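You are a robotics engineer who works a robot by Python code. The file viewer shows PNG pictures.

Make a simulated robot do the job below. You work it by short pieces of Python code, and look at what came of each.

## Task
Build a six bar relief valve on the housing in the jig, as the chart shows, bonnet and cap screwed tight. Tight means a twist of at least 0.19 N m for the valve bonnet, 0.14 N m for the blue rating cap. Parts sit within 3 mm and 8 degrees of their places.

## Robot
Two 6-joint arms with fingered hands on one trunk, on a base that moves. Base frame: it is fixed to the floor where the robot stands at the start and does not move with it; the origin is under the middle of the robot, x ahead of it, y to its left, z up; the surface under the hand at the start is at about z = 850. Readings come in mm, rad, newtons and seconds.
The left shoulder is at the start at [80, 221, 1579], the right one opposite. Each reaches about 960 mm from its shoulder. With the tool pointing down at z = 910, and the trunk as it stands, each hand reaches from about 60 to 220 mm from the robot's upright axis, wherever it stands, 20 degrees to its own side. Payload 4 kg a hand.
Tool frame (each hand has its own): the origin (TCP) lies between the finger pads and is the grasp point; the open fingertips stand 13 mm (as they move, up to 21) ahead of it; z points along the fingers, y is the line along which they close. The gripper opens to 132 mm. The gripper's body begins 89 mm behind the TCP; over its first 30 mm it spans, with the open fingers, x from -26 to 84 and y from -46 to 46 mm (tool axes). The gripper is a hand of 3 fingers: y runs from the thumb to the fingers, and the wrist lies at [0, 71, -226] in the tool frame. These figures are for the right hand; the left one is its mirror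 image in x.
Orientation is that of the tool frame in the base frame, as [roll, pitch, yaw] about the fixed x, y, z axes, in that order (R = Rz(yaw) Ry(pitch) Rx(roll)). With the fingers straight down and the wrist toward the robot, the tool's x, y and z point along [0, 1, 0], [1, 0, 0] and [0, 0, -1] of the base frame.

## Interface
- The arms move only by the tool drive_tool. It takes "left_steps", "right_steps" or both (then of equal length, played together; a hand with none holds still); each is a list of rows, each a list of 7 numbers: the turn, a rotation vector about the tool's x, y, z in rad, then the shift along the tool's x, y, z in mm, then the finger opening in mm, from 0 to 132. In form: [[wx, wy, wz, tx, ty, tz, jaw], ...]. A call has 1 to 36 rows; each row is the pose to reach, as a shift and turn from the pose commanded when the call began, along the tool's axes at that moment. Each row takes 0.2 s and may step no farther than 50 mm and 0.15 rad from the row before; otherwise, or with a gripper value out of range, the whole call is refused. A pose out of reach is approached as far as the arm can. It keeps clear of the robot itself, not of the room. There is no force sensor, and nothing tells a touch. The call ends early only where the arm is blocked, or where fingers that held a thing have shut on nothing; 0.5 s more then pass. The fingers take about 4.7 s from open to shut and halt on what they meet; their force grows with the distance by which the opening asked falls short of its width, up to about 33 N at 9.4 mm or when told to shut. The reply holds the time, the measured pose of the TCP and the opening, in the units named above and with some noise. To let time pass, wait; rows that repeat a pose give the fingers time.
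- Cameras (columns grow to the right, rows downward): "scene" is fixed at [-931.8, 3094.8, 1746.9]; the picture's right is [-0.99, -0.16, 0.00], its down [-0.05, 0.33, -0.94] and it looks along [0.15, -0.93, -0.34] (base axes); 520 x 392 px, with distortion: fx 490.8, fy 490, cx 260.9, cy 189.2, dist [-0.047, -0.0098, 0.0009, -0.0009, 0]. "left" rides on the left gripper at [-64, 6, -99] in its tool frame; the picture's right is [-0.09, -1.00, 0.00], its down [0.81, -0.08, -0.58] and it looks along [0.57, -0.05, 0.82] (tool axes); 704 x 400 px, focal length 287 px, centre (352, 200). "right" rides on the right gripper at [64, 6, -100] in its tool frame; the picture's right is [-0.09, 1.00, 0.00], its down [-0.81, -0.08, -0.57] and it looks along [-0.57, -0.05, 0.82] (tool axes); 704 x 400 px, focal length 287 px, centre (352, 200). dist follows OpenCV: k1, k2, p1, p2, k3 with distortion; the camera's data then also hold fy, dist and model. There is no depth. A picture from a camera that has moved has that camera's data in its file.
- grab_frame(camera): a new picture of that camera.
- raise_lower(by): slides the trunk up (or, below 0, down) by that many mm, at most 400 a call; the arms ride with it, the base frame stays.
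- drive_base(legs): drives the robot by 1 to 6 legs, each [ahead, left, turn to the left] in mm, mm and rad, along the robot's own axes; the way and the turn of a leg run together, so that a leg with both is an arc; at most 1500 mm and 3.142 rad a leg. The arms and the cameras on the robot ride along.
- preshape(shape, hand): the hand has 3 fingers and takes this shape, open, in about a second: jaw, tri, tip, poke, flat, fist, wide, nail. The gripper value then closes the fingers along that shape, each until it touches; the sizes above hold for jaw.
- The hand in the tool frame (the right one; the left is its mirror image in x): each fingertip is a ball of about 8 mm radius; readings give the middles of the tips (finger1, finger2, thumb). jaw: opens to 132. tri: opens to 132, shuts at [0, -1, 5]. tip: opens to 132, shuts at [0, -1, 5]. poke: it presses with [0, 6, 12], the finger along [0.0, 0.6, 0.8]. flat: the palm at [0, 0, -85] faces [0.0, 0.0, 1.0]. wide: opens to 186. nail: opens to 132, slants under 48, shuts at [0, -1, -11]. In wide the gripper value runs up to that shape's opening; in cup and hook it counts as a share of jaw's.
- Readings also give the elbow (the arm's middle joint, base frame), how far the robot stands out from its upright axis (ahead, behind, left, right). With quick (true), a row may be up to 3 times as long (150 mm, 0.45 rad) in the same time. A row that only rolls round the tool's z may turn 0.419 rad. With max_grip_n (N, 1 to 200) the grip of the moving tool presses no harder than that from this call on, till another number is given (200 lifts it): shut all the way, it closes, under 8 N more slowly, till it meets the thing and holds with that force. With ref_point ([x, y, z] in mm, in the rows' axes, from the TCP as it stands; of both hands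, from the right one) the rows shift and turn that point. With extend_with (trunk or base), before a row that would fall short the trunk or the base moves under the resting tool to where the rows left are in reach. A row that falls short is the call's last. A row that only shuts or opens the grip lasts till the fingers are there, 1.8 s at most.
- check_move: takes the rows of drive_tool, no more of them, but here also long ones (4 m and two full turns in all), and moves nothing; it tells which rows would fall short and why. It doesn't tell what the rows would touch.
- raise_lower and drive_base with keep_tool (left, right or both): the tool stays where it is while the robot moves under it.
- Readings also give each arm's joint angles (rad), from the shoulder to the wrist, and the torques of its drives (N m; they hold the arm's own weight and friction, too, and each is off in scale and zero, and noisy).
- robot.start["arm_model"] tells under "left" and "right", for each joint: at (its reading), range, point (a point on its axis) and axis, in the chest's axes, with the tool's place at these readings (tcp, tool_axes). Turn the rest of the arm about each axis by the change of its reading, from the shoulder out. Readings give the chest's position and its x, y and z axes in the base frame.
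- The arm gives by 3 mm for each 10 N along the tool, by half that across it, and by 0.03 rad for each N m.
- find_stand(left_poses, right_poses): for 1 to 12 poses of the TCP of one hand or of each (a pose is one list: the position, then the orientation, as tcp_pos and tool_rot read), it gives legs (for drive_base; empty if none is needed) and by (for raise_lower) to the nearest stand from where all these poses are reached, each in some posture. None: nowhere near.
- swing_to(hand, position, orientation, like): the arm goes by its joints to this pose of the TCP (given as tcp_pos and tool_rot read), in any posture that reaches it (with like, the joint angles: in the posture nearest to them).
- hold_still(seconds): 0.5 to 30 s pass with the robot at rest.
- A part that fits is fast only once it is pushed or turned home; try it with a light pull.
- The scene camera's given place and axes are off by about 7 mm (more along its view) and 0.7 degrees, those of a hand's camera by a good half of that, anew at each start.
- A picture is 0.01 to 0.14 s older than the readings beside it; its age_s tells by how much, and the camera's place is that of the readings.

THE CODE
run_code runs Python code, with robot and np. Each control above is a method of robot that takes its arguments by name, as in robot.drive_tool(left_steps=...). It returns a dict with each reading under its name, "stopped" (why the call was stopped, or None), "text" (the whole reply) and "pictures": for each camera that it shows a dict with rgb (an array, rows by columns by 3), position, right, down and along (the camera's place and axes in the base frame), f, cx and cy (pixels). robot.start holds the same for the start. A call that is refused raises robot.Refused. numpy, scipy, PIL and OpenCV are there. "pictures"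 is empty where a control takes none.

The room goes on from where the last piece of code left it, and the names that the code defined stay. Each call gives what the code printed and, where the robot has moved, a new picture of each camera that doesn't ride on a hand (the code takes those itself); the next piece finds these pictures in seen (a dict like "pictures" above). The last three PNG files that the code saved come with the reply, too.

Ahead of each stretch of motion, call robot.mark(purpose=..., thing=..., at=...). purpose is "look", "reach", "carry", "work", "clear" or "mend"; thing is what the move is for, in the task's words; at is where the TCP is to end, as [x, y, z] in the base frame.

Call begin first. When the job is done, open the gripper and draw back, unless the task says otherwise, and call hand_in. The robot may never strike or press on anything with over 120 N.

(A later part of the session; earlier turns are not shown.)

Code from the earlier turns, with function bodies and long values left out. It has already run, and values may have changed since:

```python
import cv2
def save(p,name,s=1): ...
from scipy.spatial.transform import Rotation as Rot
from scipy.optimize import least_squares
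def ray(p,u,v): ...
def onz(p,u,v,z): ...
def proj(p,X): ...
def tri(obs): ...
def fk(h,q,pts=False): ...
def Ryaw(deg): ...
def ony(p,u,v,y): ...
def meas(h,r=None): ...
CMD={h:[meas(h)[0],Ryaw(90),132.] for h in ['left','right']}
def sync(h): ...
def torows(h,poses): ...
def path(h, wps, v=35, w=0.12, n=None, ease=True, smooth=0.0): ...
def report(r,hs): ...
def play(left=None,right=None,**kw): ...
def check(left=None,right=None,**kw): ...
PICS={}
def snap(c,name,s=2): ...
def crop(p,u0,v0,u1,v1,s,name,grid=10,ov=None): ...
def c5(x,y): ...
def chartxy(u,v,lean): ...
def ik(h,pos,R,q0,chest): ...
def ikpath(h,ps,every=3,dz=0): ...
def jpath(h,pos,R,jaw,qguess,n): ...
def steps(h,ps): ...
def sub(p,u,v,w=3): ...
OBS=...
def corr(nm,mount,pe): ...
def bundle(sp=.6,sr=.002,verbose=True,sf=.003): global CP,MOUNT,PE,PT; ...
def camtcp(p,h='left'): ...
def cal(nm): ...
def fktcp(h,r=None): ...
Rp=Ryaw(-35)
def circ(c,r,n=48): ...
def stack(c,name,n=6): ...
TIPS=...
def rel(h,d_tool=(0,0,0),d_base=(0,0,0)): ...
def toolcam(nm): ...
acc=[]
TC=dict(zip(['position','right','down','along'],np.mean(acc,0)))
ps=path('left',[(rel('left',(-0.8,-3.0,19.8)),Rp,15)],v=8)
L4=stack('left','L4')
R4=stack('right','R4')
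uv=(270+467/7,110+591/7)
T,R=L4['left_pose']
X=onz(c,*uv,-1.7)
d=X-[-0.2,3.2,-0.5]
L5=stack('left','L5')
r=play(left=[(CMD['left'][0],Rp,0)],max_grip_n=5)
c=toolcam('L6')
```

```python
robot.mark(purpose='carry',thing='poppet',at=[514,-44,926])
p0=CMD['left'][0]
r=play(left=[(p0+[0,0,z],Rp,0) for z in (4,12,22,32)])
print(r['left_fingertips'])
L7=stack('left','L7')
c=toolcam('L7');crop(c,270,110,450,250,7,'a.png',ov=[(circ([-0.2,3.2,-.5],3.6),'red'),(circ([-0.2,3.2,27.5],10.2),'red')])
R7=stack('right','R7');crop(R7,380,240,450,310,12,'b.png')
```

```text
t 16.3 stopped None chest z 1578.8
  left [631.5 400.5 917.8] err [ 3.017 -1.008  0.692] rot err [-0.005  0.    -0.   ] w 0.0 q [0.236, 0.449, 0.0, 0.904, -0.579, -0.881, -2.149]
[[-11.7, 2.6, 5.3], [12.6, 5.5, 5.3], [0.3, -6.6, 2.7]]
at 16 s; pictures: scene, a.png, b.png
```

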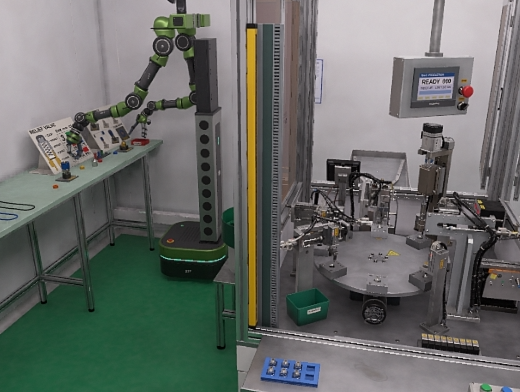

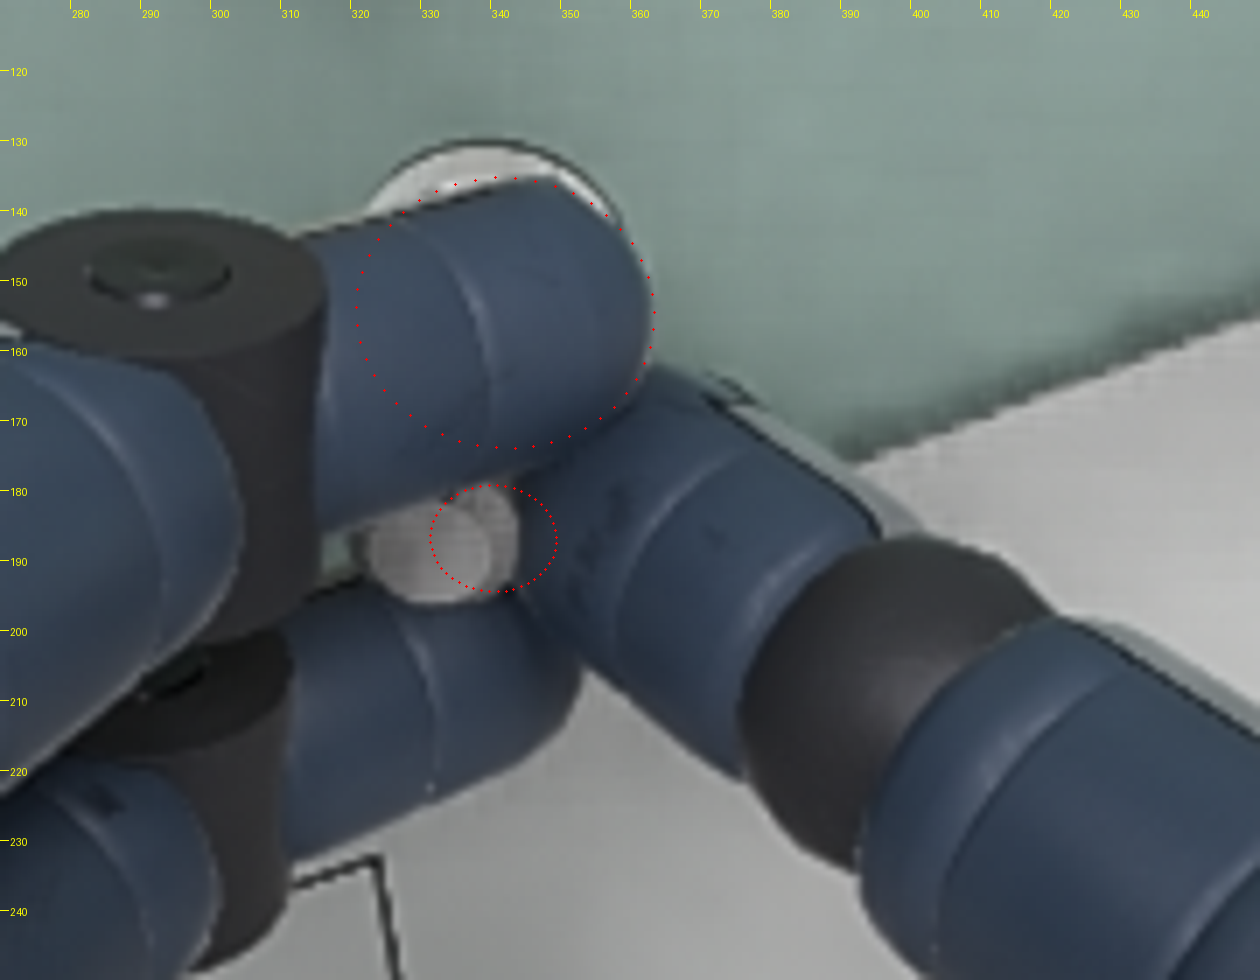

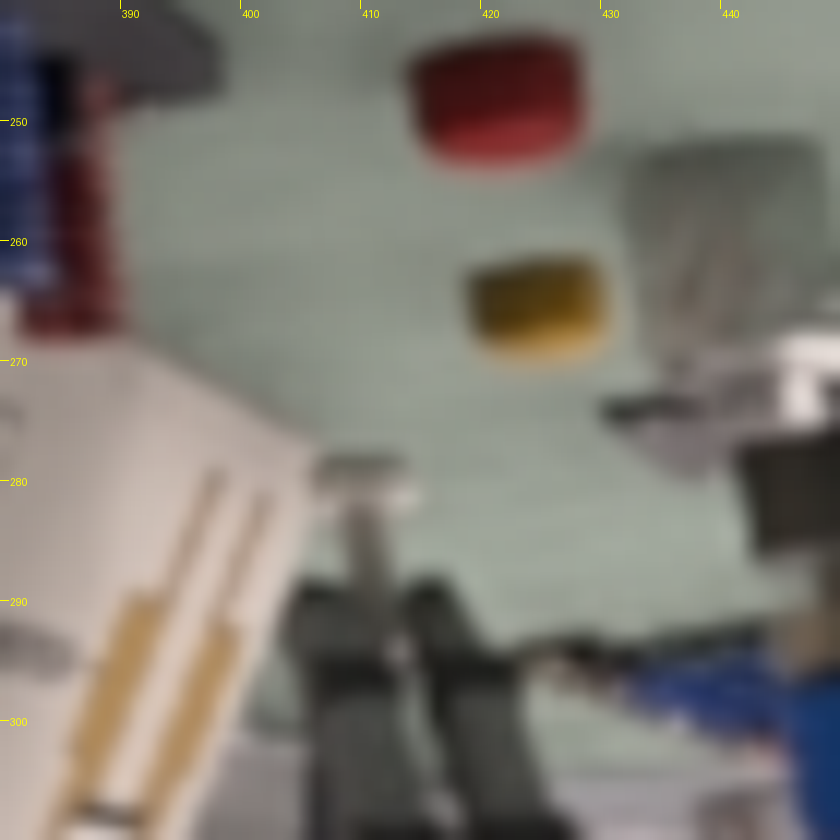

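```python
top=onz(c,270+428/7,110+552/7,0);print(top)
Rj=Ryaw(-25)@Rot.from_euler('x',-3,degrees=True).as_matrix()
print(Rj@np.array([0,-0.052,1]))
HT=PT['hous'].copy();OFF=np.array([1.8,0,0.8])
pb=np.array([0,5,35.5])
tgt=HT+[0,0,12]-Rj@pb
ps=path('left',[(CMD['left'][0]+[-12,-45,40],Rp,0),(tgt-OFF+[8,30,14],Rj,0),(tgt-OFF,Rj,0)],v=38,smooth=1)
ps.append(ps[-1])
steps('left',ps);r=check(left=ps)
if 'every row is in reach' in r['text']:
    r=play(left=ps);print(r['left_fingertips'])
    L8=stack('left','L8');R8=stack('right','R8');print(L8['left_pose'][0],tgt)
    save(L8,'l.png',2)
    crop(cal('L8'),270,80,430,220,7,'a.png',ov=[(circ(HT,10.6),'red'),(circ(HT,13.7),'red')])
    crop(cal('R8'),320,195,420,315,9,'b.png',ov=[(circ(HT,10.6),'red')])
```

```text
[1.275 6.912 0.   ]
[-0.    -0.    -1.001]
max step 36.50836046716769 0.01754355030363976 15
every row is in reach
left fingertips at the last pose, as now bent (base frame): [[503.0, -38.0, 953.0], [524.0, -50.0, 953.0], [518.0, -35.0, 954.0]]
t 20.3 stopped None chest z 1578.1
  left [512.2 -40.1 955.7] err [-1.96   0.411 -0.077] rot err [ 0.002  0.001 -0.004] w 0.0 q [-0.656, 0.377, 0.0, 1.133, -0.632, -1.651, -1.36]
[[-11.7, 2.6, 5.3], [12.6, 5.5, 5.3], [0.0, -4.9, 4.4]]
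[511.246 -38.502 954.606] [515.96  -40.511 956.577]
at 20 s; pictures: scene, l.png, a.png, b.png
```

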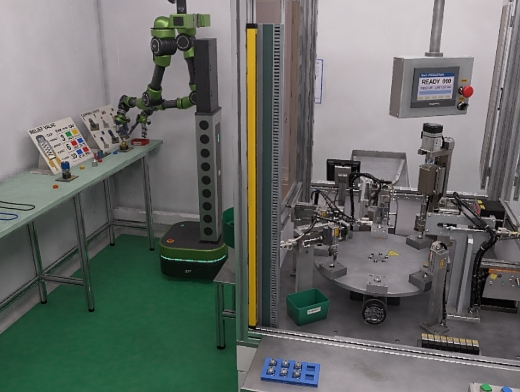

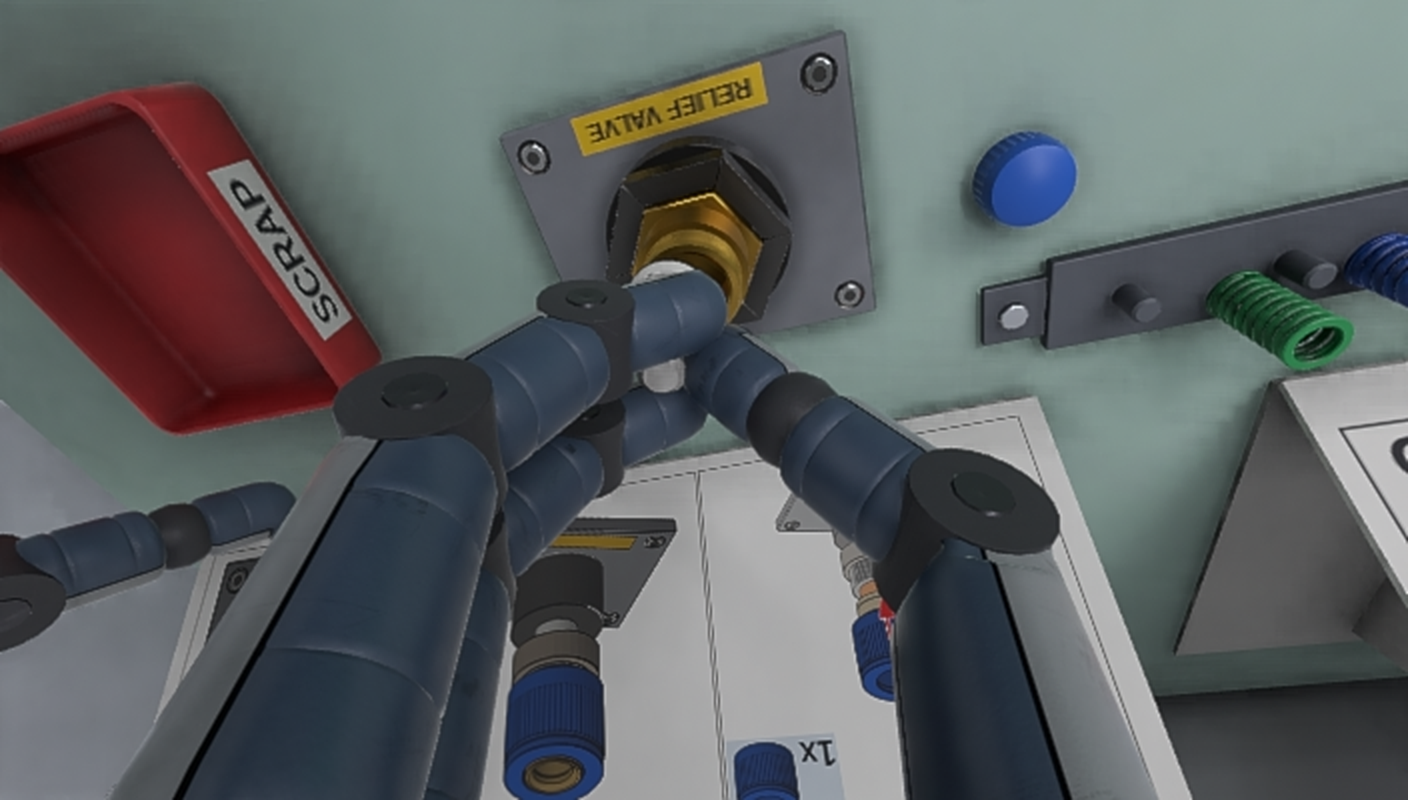

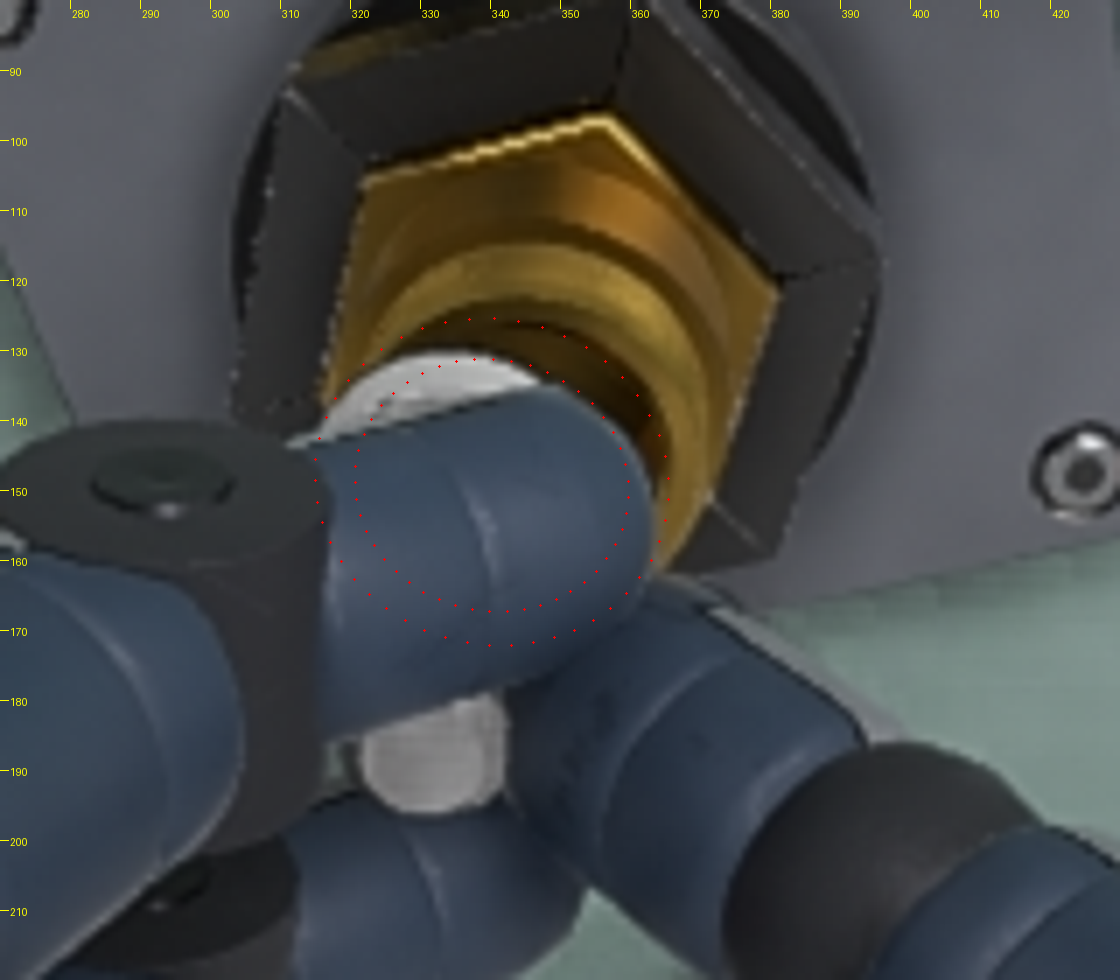

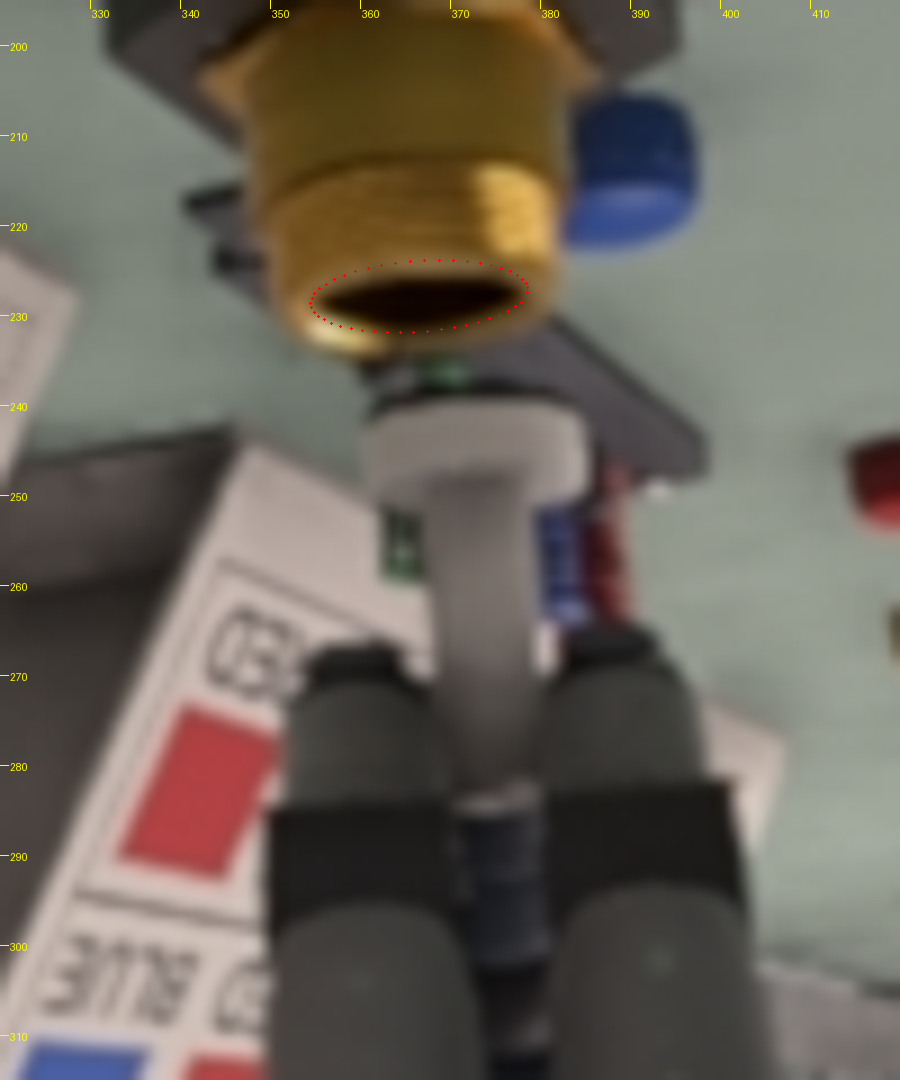

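```python
crop(L8,240,10,450,170,6,'a.png');crop(L8,470,55,560,180,8,'b.png')
```

```text
at 20 s; pictures: a.png, b.png
```

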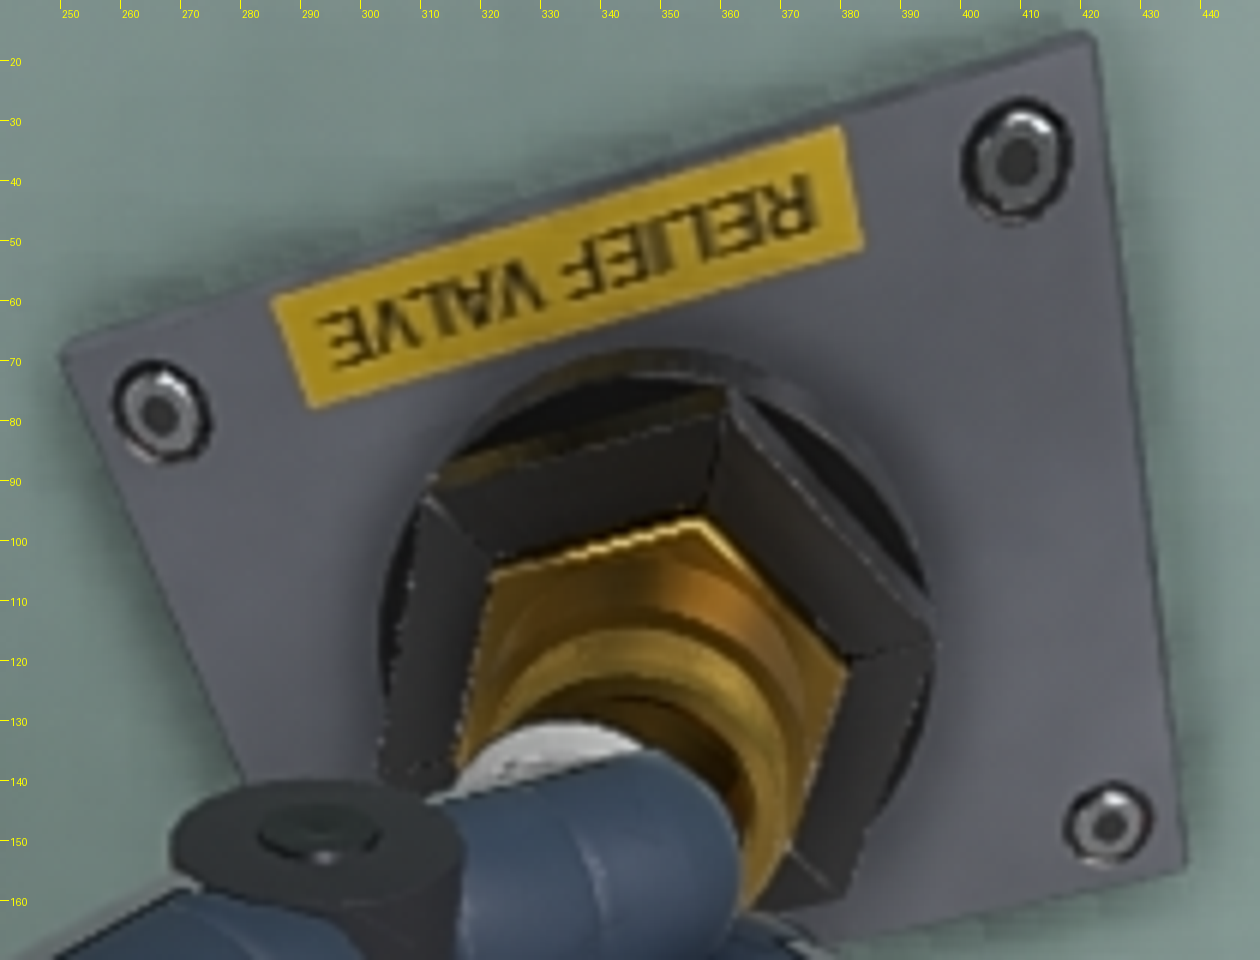

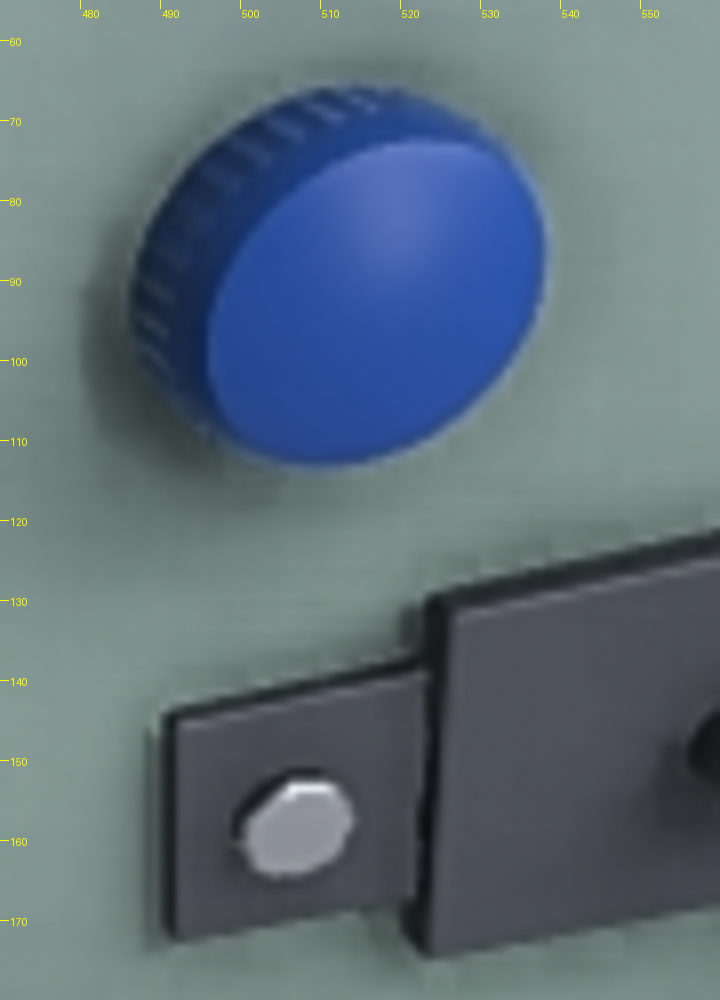

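```python
def c6(x,y): return 240+x/6,10+y/6
OBS['jb1']['L8']=c6(1017,163);OBS['jb4']['L8']=c6(160,416);OBS['jb2']={'R1':(220+873/8,85+146/8),'L8':c6(1108,827)}
OBS['lab1']['L8']=c6(841,123);OBS['lab2']['L8']=c6(864,248);OBS['lab3']['L8']=c6(271,299)
OBS['lab4']={'L8':c6(310,410),'R2':(280+834/8,115+300/8)}
OBS['rb1']['L8']=(470+298/8,55+833/8);OBS['bluecap']['L8']=(470+378/8,55+303/8)
OBS['hex1']={'L8':c6(700,520),'R1':(220+338/8,85+601/8),'R2':(280+853/8,115+708/8)}
OBS['hex2']={'L8':c6(848,668),'R1':(220+497/8,85+505/8)}
OBS['hex3']={'L8':c6(494,574),'R2':(280+805/8,115+645/8)}
OBS['green']={'L8':(1318/2,343/2),'R2':(330+298/8,190+548/8)}
bundle(sp=.8,sr=.0025)
HT=PT['hous'].copy()
def samecam(p,ref):
    q=dict(ref);q['rgb']=p['rgb'];return q
cR=samecam(R8,CP['R2'])
ov=[(circ(HT-[0,0,1],10.6),'red'),(circ(HT-[0,0,1],13.7),'red'),(circ(HT-[0,0,10],13.7),'lime'),(circ(HT-[0,0,10],15.7),'cyan')]
crop(CP['L8'],290,90,400,200,9,'a.png',ov=ov);crop(cR,320,195,420,295,9,'b.png',ov=ov);crop(CP['R1'],240,130,330,220,10,'c.png',ov=ov)
```

```text
cost 32.61600147028035 {'L': array([ 1.287, -0.133,  3.675, -0.001, -0.001,  0.008, -0.   ]), 'R': array([-1.572, -1.341, -6.305,  0.001, -0.002,  0.008, -0.001])}
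L0 [-0.126  0.015 -0.002] [ 0.013  0.081 -0.01 ]
L1 [ 0.054 -0.066  0.529] [-0.249 -1.559 -0.227]
L2 [-0.293  0.268 -1.131] [-0.602  2.331 -3.138]
L3 [ 0.024 -0.177 -0.253] [ 1.795 -1.202  1.698]
L8 [ 0.312 -0.952  0.335] [-0.619 -0.084  0.313]
R1 [-0.066  0.679 -0.063] [ 1.515 -0.657 -0.057]
R2 [0.096 0.157 0.422] [ 1.566 -0.295 -0.965]
boltA [610.8 566.1 861.4] {'L0': [-0.0, 0.0], 'L1': [0.0, -0.1]}
boltB [540.3 572.3 861.2] {'L0': [0.1, -0.0], 'L1': [-0.0, 0.1]}
rb1 [582.6  53.1 854.7] {'R1': [0.4, -0.3], 'L1': [-0.4, 0.1], 'L8': [-0.1, -0.4]}
bluecap [532.8  59.2 862.4] {'R1': [-0.2, 0.5], 'L1': [0.3, -0.1], 'L8': [0.2, 0.1]}
rb2 [597.  227.6 856.8] {'L1': [0.3, 0.2], 'L2': [-0.5, -0.4], 'R2': [-1.0, 1.0], 'L3': [0.3, -0.2]}
ear1 [586.6 237.9 851.6] {'L1': [-0.2, 0.1], 'L2': [0.1, -0.1]}
ear2 [609.6 235.8 852.9] {'L1': [-0.3, 0.2], 'L2': [0.1, -0.1]}
peg [594.  190.3 867.9] {'L1': [0.0, -0.0], 'L2': [-0.0, 0.0]}
spring [602.8 206.9 890.5] {'L1': [-0.0, -0.2], 'L2': [0.1, -0.0], 'R2': [0.2, -0.2], 'L3': [-0.0, 0.3]}
yellow [590.7 412.1 862.7] {'L1': [0.6, -0.7], 'L2': [0.3, 0.7], 'R2': [-0.1, -0.6], 'L3': [-0.5, -0.0]}
poptop [627.1 399.7 885.7] {'L2': [-0.1, 0.3], 'R2': [-0.0, 0.4], 'L3': [-0.0, -0.3]}
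hous [513.3 -45.3 908. ] {'R1': [0.0, 0.0], 'R2': [0.0, -0.0]}
jb1 [481.1   4.2 857.3] {'R1': [-0.1, -0.1], 'R2': [0.2, -0.1], 'L8': [-0.1, 0.2]}
jb3 [545.3 -94.6 857.1] {'R1': [0.2, 0.1], 'R2': [0.2, -0.0]}
jb4 [472.9 -88.  856.7] {'R1': [0.4, -0.1], 'R2': [0.4, 0.0], 'L8': [-0.1, 0.1]}
lab1 [472.  -10.8 857. ] {'R1': [-0.2, 0.1], 'R2': [-0.1, -0.1], 'L8': [0.1, 0.1]}
lab2 [483.2 -11.8 857. ] {'R1': [-0.3, 0.1], 'R2': [-0.2, -0.2], 'L8': [0.1, 0.1]}
lab3 [466.9 -71.4 856.4] {'R1': [0.1, -0.6], 'R2': [0.3, 0.1], 'L8': [-0.3, 0.3]}
c2 [682.  278.5 896.4] {'L1': [0.0, -0.0], 'L2': [-0.0, 0.0]}
c3 [696.2 277.2 924.4] {'L1': [-0.1, 0.2], 'L2': [0.0, -0.1]}
c4 [691.8 226.8 923.7] {'L1': [-0.0, 0.1], 'L2': [0.0, -0.0]}
c5 [720.2 352.3 924. ] {'L1': [-0.1, -0.1], 'L2': [0.0, 0.0]}
c6 [687.7 475.8 867. ] {'L1': [-0.1, -0.1], 'L2': [0.0, -0.1], 'L3': [0.1, 0.1]}
c7 [689.4 487.8 866.2] {'L1': [-0.2, 0.3], 'L2': [-0.1, -0.2], 'L3': [0.1, 0.0]}
c8 [700.6 452.9 893.3] {'L1': [0.1, 0.2], 'L2': [-0.0, -0.1]}
c9 [675.9 354.7 874.4] {'L1': [0.0, -0.1], 'L3': [0.0, 0.0]}
c10 [693.5 518.2 865.8] {'L2': [-0.0, -0.1], 'L3': [0.0, 0.1]}
c11 [694.8 530.6 865.5] {'L2': [-0.0, -0.4], 'L3': [0.1, 0.2]}
c12 [703.1 474.5 892.8] {'L2': [0.0, 0.3], 'L3': [-0.1, -0.2]}
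bontop [537.6 347.3 895.2] {'L1': [-0.1, 0.0], 'L3': [0.0, -0.0], 'R2': [0.4, 0.1]}
jb2 [553.2  -2.  856.7] {'R1': [0.1, 0.2], 'L8': [0.2, -0.2]}
lab4 [477.9 -72.3 856.4] {'L8': [0.0, 0.0], 'R2': [0.0, -0.0]}
hex1 [496.3 -33.2 883.7] {'L8': [0.0, 0.0], 'R1': [-0.1, -0.0], 'R2': [-0.2, -0.0]}
hex2 [514.7 -24.3 884. ] {'L8': [-0.2, 0.2], 'R1': [-0.2, -0.3]}
hex3 [493.9 -53.5 884.6] {'L8': [-0.0, -0.6], 'R2': [-1.0, 0.3]}
green [598.5 126.2 889.3] {'L8': [0.0, 0.1], 'R2': [0.2, -0.1]}
tip [-1.48  -1.681]
tip [-1.289  0.72 ]
tip [-0.17   0.339]
tip [ 1.434 -0.961]
tip [1.55  1.012]
tip [1.016 0.308]
at 20 s; pictures: a.png, b.png, c.png
```

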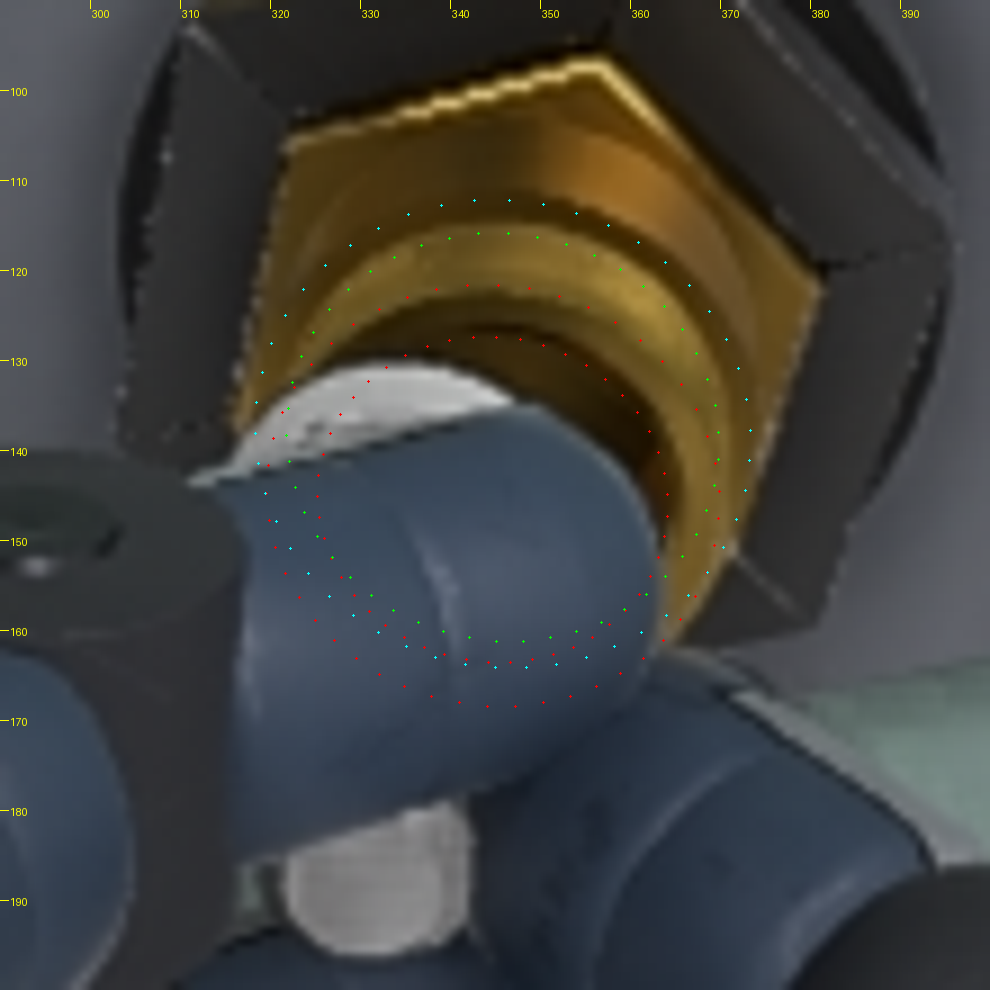

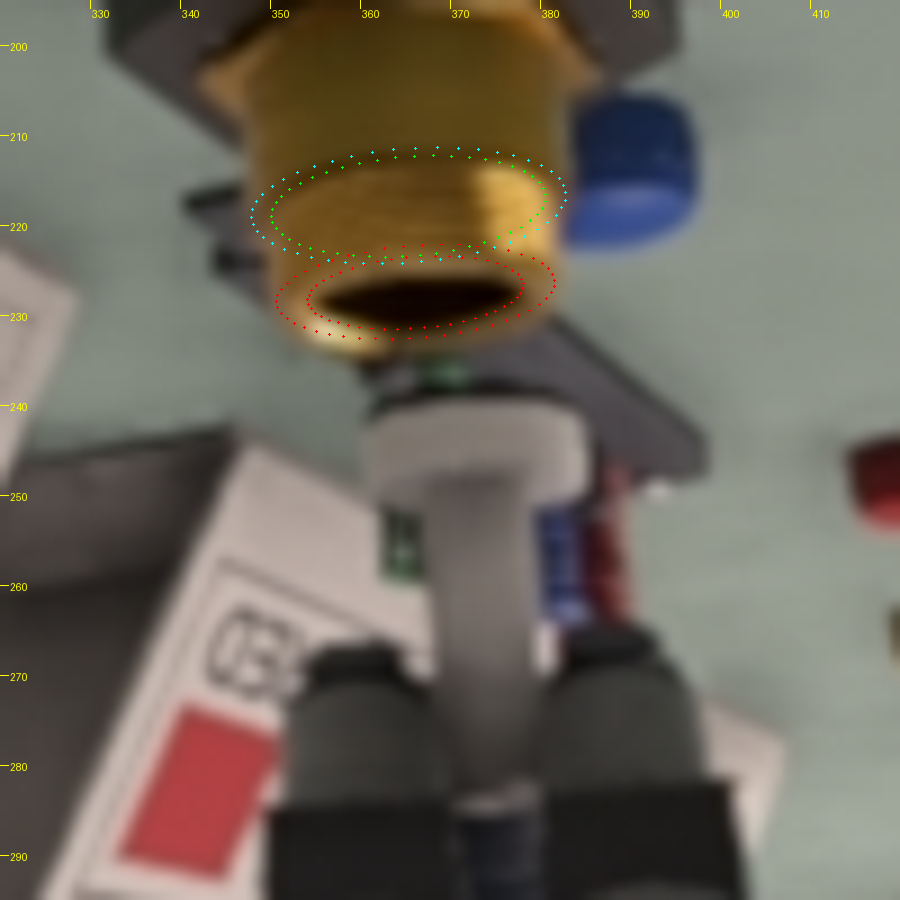

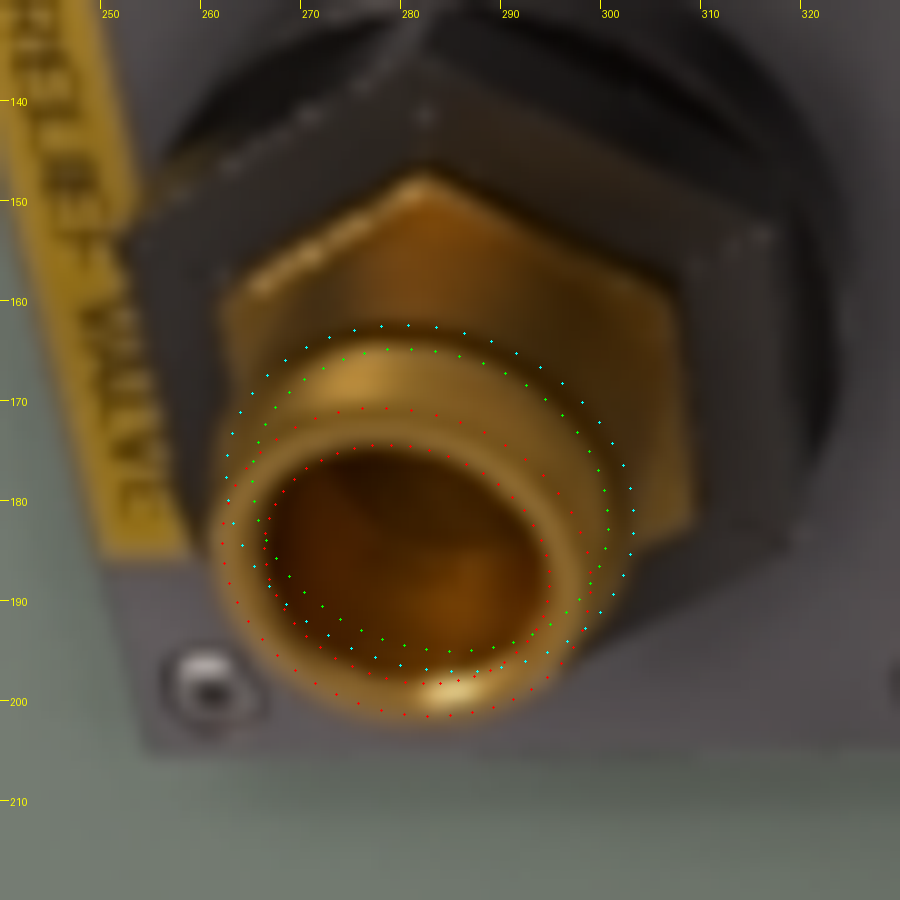

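```python
HT=np.array([513.2,-45.3,908.5])
def fitcirc(cam,pts,r,extra,x0):
    def f(x):
        res=[np.linalg.norm(onz(cam,u,v,x[2])[:2]-x[:2])-r for u,v in pts]
        for c2,uv,dz in extra: res+=list((proj(c2,x+[0,0,dz])[0]-uv)*.8)
        return res
    s=least_squares(f,x0);print('res',np.round(s.fun,2));return s.x
def c9(x,y): return 290+x/9,90+y/9
arc=[c9(*a) for a in [(237,458),(270,410),(320,375),(390,360),(460,373),(513,401)]]
B=fitcirc(CP['L8'],arc,10.2,[(cR,(373.1,248.1),6)],HT+[0,0,12]);print('disc',B,B-HT)
Tp=onz(CP['L8'],*c9(360,888),B[2]+34);print('top',Tp,Tp-B,proj(cR,Tp), Ryaw(-25).T@(Tp-B))
T,R=L8['left_pose'];print(R.T@(B-T),R.T@(Tp-T))
ov=[(circ(B,10.2),'red'),(circ(B+[0,0,6],10.2),'red'),(circ(B+[0,0,20],5.1),'lime'),(circ(Tp,3.6),'cyan')]
crop(CP['L8'],290,90,400,200,9,'a.png',ov=ov);crop(cR,320,195,420,295,9,'b.png',ov=ov)
```

```text
res [-0.12 -0.07  0.01 -0.   -0.14 -0.17 -0.36  0.17]
disc [507.899 -47.351 921.125] [-5.301 -2.051 12.625]
top [509.414 -46.62  955.125] [ 1.515  0.73  34.   ] [[374.405 282.813]] [  1.064  -1.302 -34.   ]
[ 0.808  7.692 33.921] [ 1.8    8.141 -0.103]
at 20 s; pictures: a.png, b.png
```

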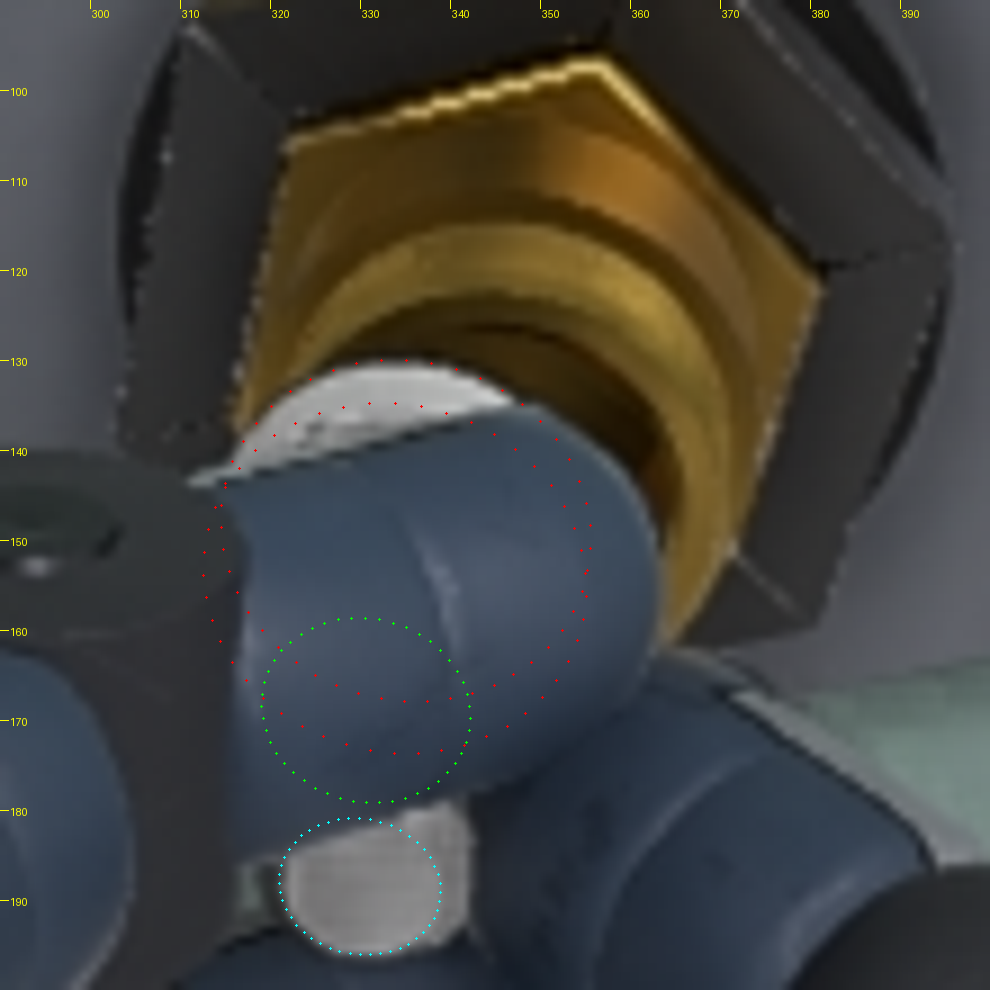

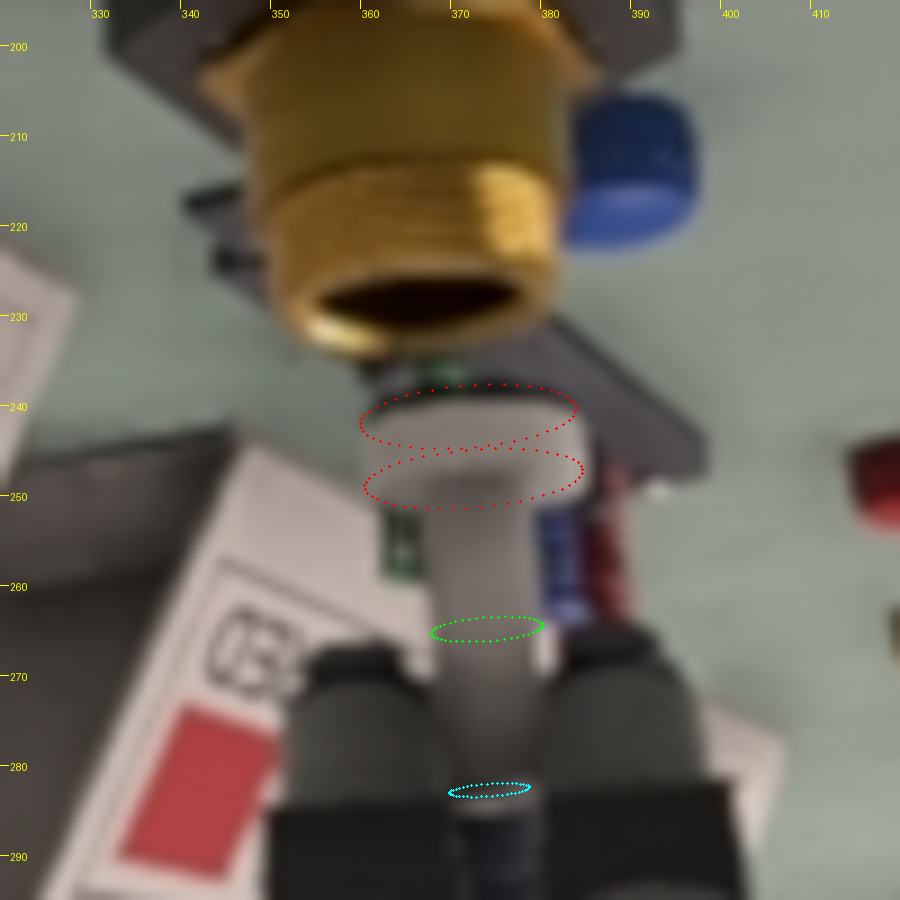

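```python
def register(nm,ref='L8',keys=('jb1','jb2','jb4','lab1','lab2','lab3','lab4','rb1','hex1'),hw=7):
    c0=cal(nm);cr=CP[ref];g1=cv2.cvtColor(PICS[nm]['rgb'],cv2.COLOR_RGB2GRAY).astype(np.float32);g0=cv2.cvtColor(cr['rgb'],cv2.COLOR_RGB2GRAY).astype(np.float32)
    def ortho(c,g,X,h,st=.2):
        a=np.arange(-h,h+st/2,st);G=X+np.stack([*np.meshgrid(a,a),np.zeros((len(a),len(a)))],-1)
        uv=(proj(c,G.reshape(-1,3)).reshape(len(a),len(a),2)-.5).astype(np.float32)
        return cv2.remap(g,uv[...,0],uv[...,1],cv2.INTER_CUBIC)
    ob=[]
    for k in keys:
        X=PT[k];t=ortho(cr,g0,X,hw);w=ortho(c0,g1,X,hw+7)
        m=cv2.matchTemplate(w,t,cv2.TM_CCOEFF_NORMED);_,mx,_,l=cv2.minMaxLoc(m)
        if mx>.7: ob.append((k,X,proj(c0,X+[l[0]*.2-7,l[1]*.2-7,0])[0],round(mx,2)))
    def f(x):
        c=corr(nm,MOUNT[nm[0]],x)
        return np.r_[np.concatenate([(proj(c,X)[0]-uv)/.25 for k,X,uv,_ in ob]),x/[1.2,1.2,1.2,.002,.002,.002]]
    s=least_squares(f,np.zeros(6),x_scale=[1,1,1,.002,.002,.002],loss='soft_l1',f_scale=2)
    CP[nm]=corr(nm,MOUNT[nm[0]],s.x);print('reg',s.x,[(o[0],o[3]) for o in ob],'rms px',np.sqrt(np.mean(s.fun[:-6]**2))*.25);return CP[nm]
def turn_about(h,pt_tool,dR,shift):
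    p,R,j=CMD[h];c=p+R@pt_tool;R2=dR@R;return c+shift-R2@pt_tool,R2
ax=np.array([1.2,0.8,34]);ax/=np.linalg.norm(ax);dR=Rot.from_rotvec(np.cross(ax,[0,0,1])).as_matrix()
pb=np.array([0.8,7.7,33.9])
p1,Rj=turn_about('left',pb,dR,np.array([5.4,2.0,-8.5]))
ps=path('left',[(p1,Rj,0)],n=2)
r=play(left=ps)
L9=stack('left','L9');R9=stack('right','R9');c=register('L9');cR=samecam(R9,CP['R2'])
Bx=HT+[0,0,4.1]
ov=[(circ(Bx,10.2),'red'),(circ(Bx+[0,0,6],10.2),'red'),(circ(Bx+[0,0,20],5.1),'lime'),(circ(Bx+[0,0,34],3.6),'cyan'),(circ(HT-[0,0,10.5],14.2),'cyan')]
crop(c,290,100,400,210,9,'a.png',ov=ov);crop(cR,320,195,420,295,9,'b.png',ov=ov)
```

```text
t 21.1 stopped None chest z 1578.1
  left [517.2 -39.4 947.8] err [-1.175 -0.099  0.228] rot err [-0.004 -0.003 -0.002] w 0.0 q [-0.668, 0.379, 0.0, 1.101, -0.665, -1.621, -1.318]
reg [-1.346 -0.372 -0.239  0.     0.001  0.   ] [('jb1', 0.95), ('jb2', 0.93), ('jb4', 0.95), ('lab1', 0.77), ('lab2', 0.99), ('lab3', 0.95), ('lab4', 0.97), ('rb1', 0.98), ('hex1', 0.98)] rms px 0.144991129328458
at 21 s; pictures: scene, a.png, b.png
```

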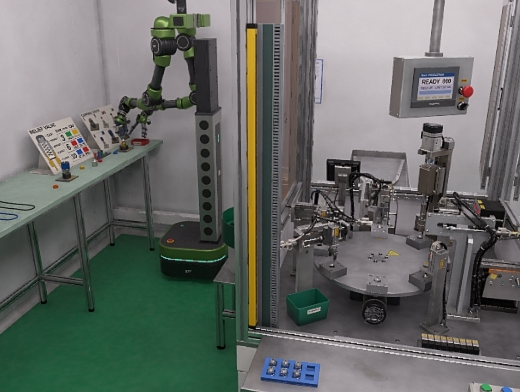

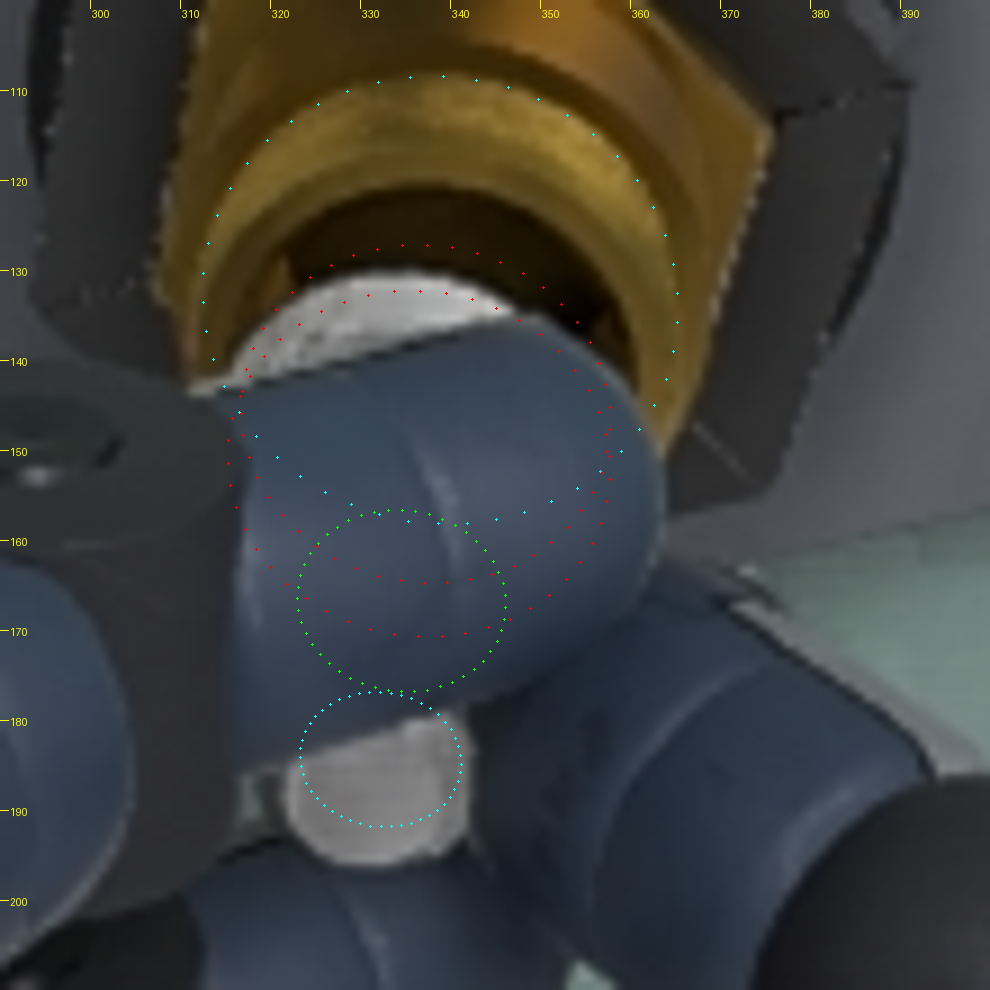

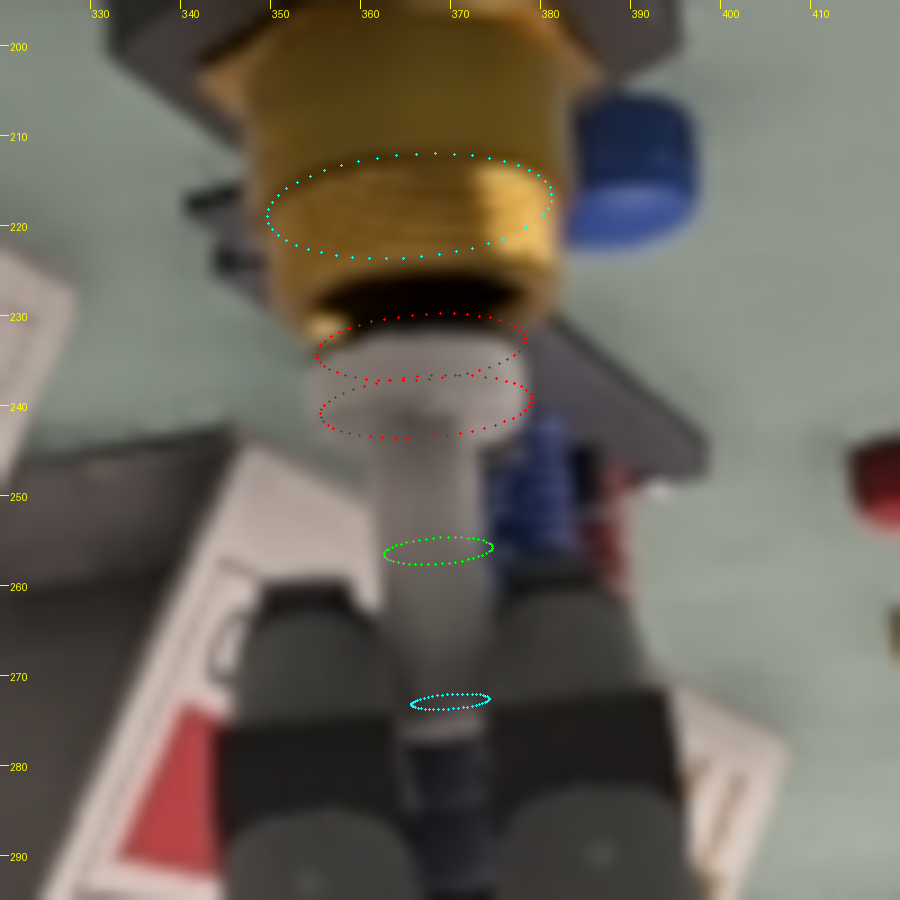

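```python
def carry_pt(X,c0,c1):
    C0=np.stack([c0['right'],c0['down'],c0['along']],1);C1=np.stack([c1['right'],c1['down'],c1['along']],1)
    return c1['position']+C1@C0.T@(X-c0['position'])
B9=carry_pt(B,CP['L8'],CP['L9']);print(B9-HT,Ryaw(-25).T@(B9-HT))
d=Ryaw(-25)@np.array([-0.8,-1.0,0])
p0=CMD['left'][0]+d
r=play(left=[(p0+[0,0,-z],Rj,0) for z in (1,3,6,10,14)])
L10=stack('left','L10');R10=stack('right','R10');c=register('L10');cR=samecam(R10,CP['R2'])
B10=carry_pt(B,CP['L8'],c);print(B10-HT,r['left_fingertips'])
Bx=B10
ov=[(circ(Bx+[0,0,20],5.1),'lime'),(circ(Bx+[0,0,34],3.6),'cyan'),(circ(HT-[0,0,10.5],14.2),'cyan')]
crop(c,290,100,400,210,9,'a.png',ov=ov);crop(cR,320,195,420,295,9,'b.png',ov=ov)
```

```text
[ 0.573 -1.375  5.304] [ 1.1    1.004 -5.304]
t 22.6 stopped None chest z 1578.1
  left [518.1 -38.  934.5] err [0.027 0.057 0.928] rot err [-0.005 -0.004 -0.002] w 0.0 q [-0.665, 0.391, 0.0, 1.042, -0.667, -1.583, -1.292]
reg [-0.58  -0.537  0.426 -0.     0.001  0.   ] [('jb1', 0.94), ('jb2', 0.93), ('jb4', 0.96), ('lab2', 0.99), ('lab3', 0.97), ('lab4', 0.98), ('rb1', 0.99), ('hex1', 0.97)] rms px 0.10873733523162975
[ 2.286  0.1   -8.312] [[-11.7, 2.6, 5.3], [12.6, 5.5, 5.3], [0.0, -4.9, 4.4]]
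at 23 s; pictures: scene, a.png, b.png
```

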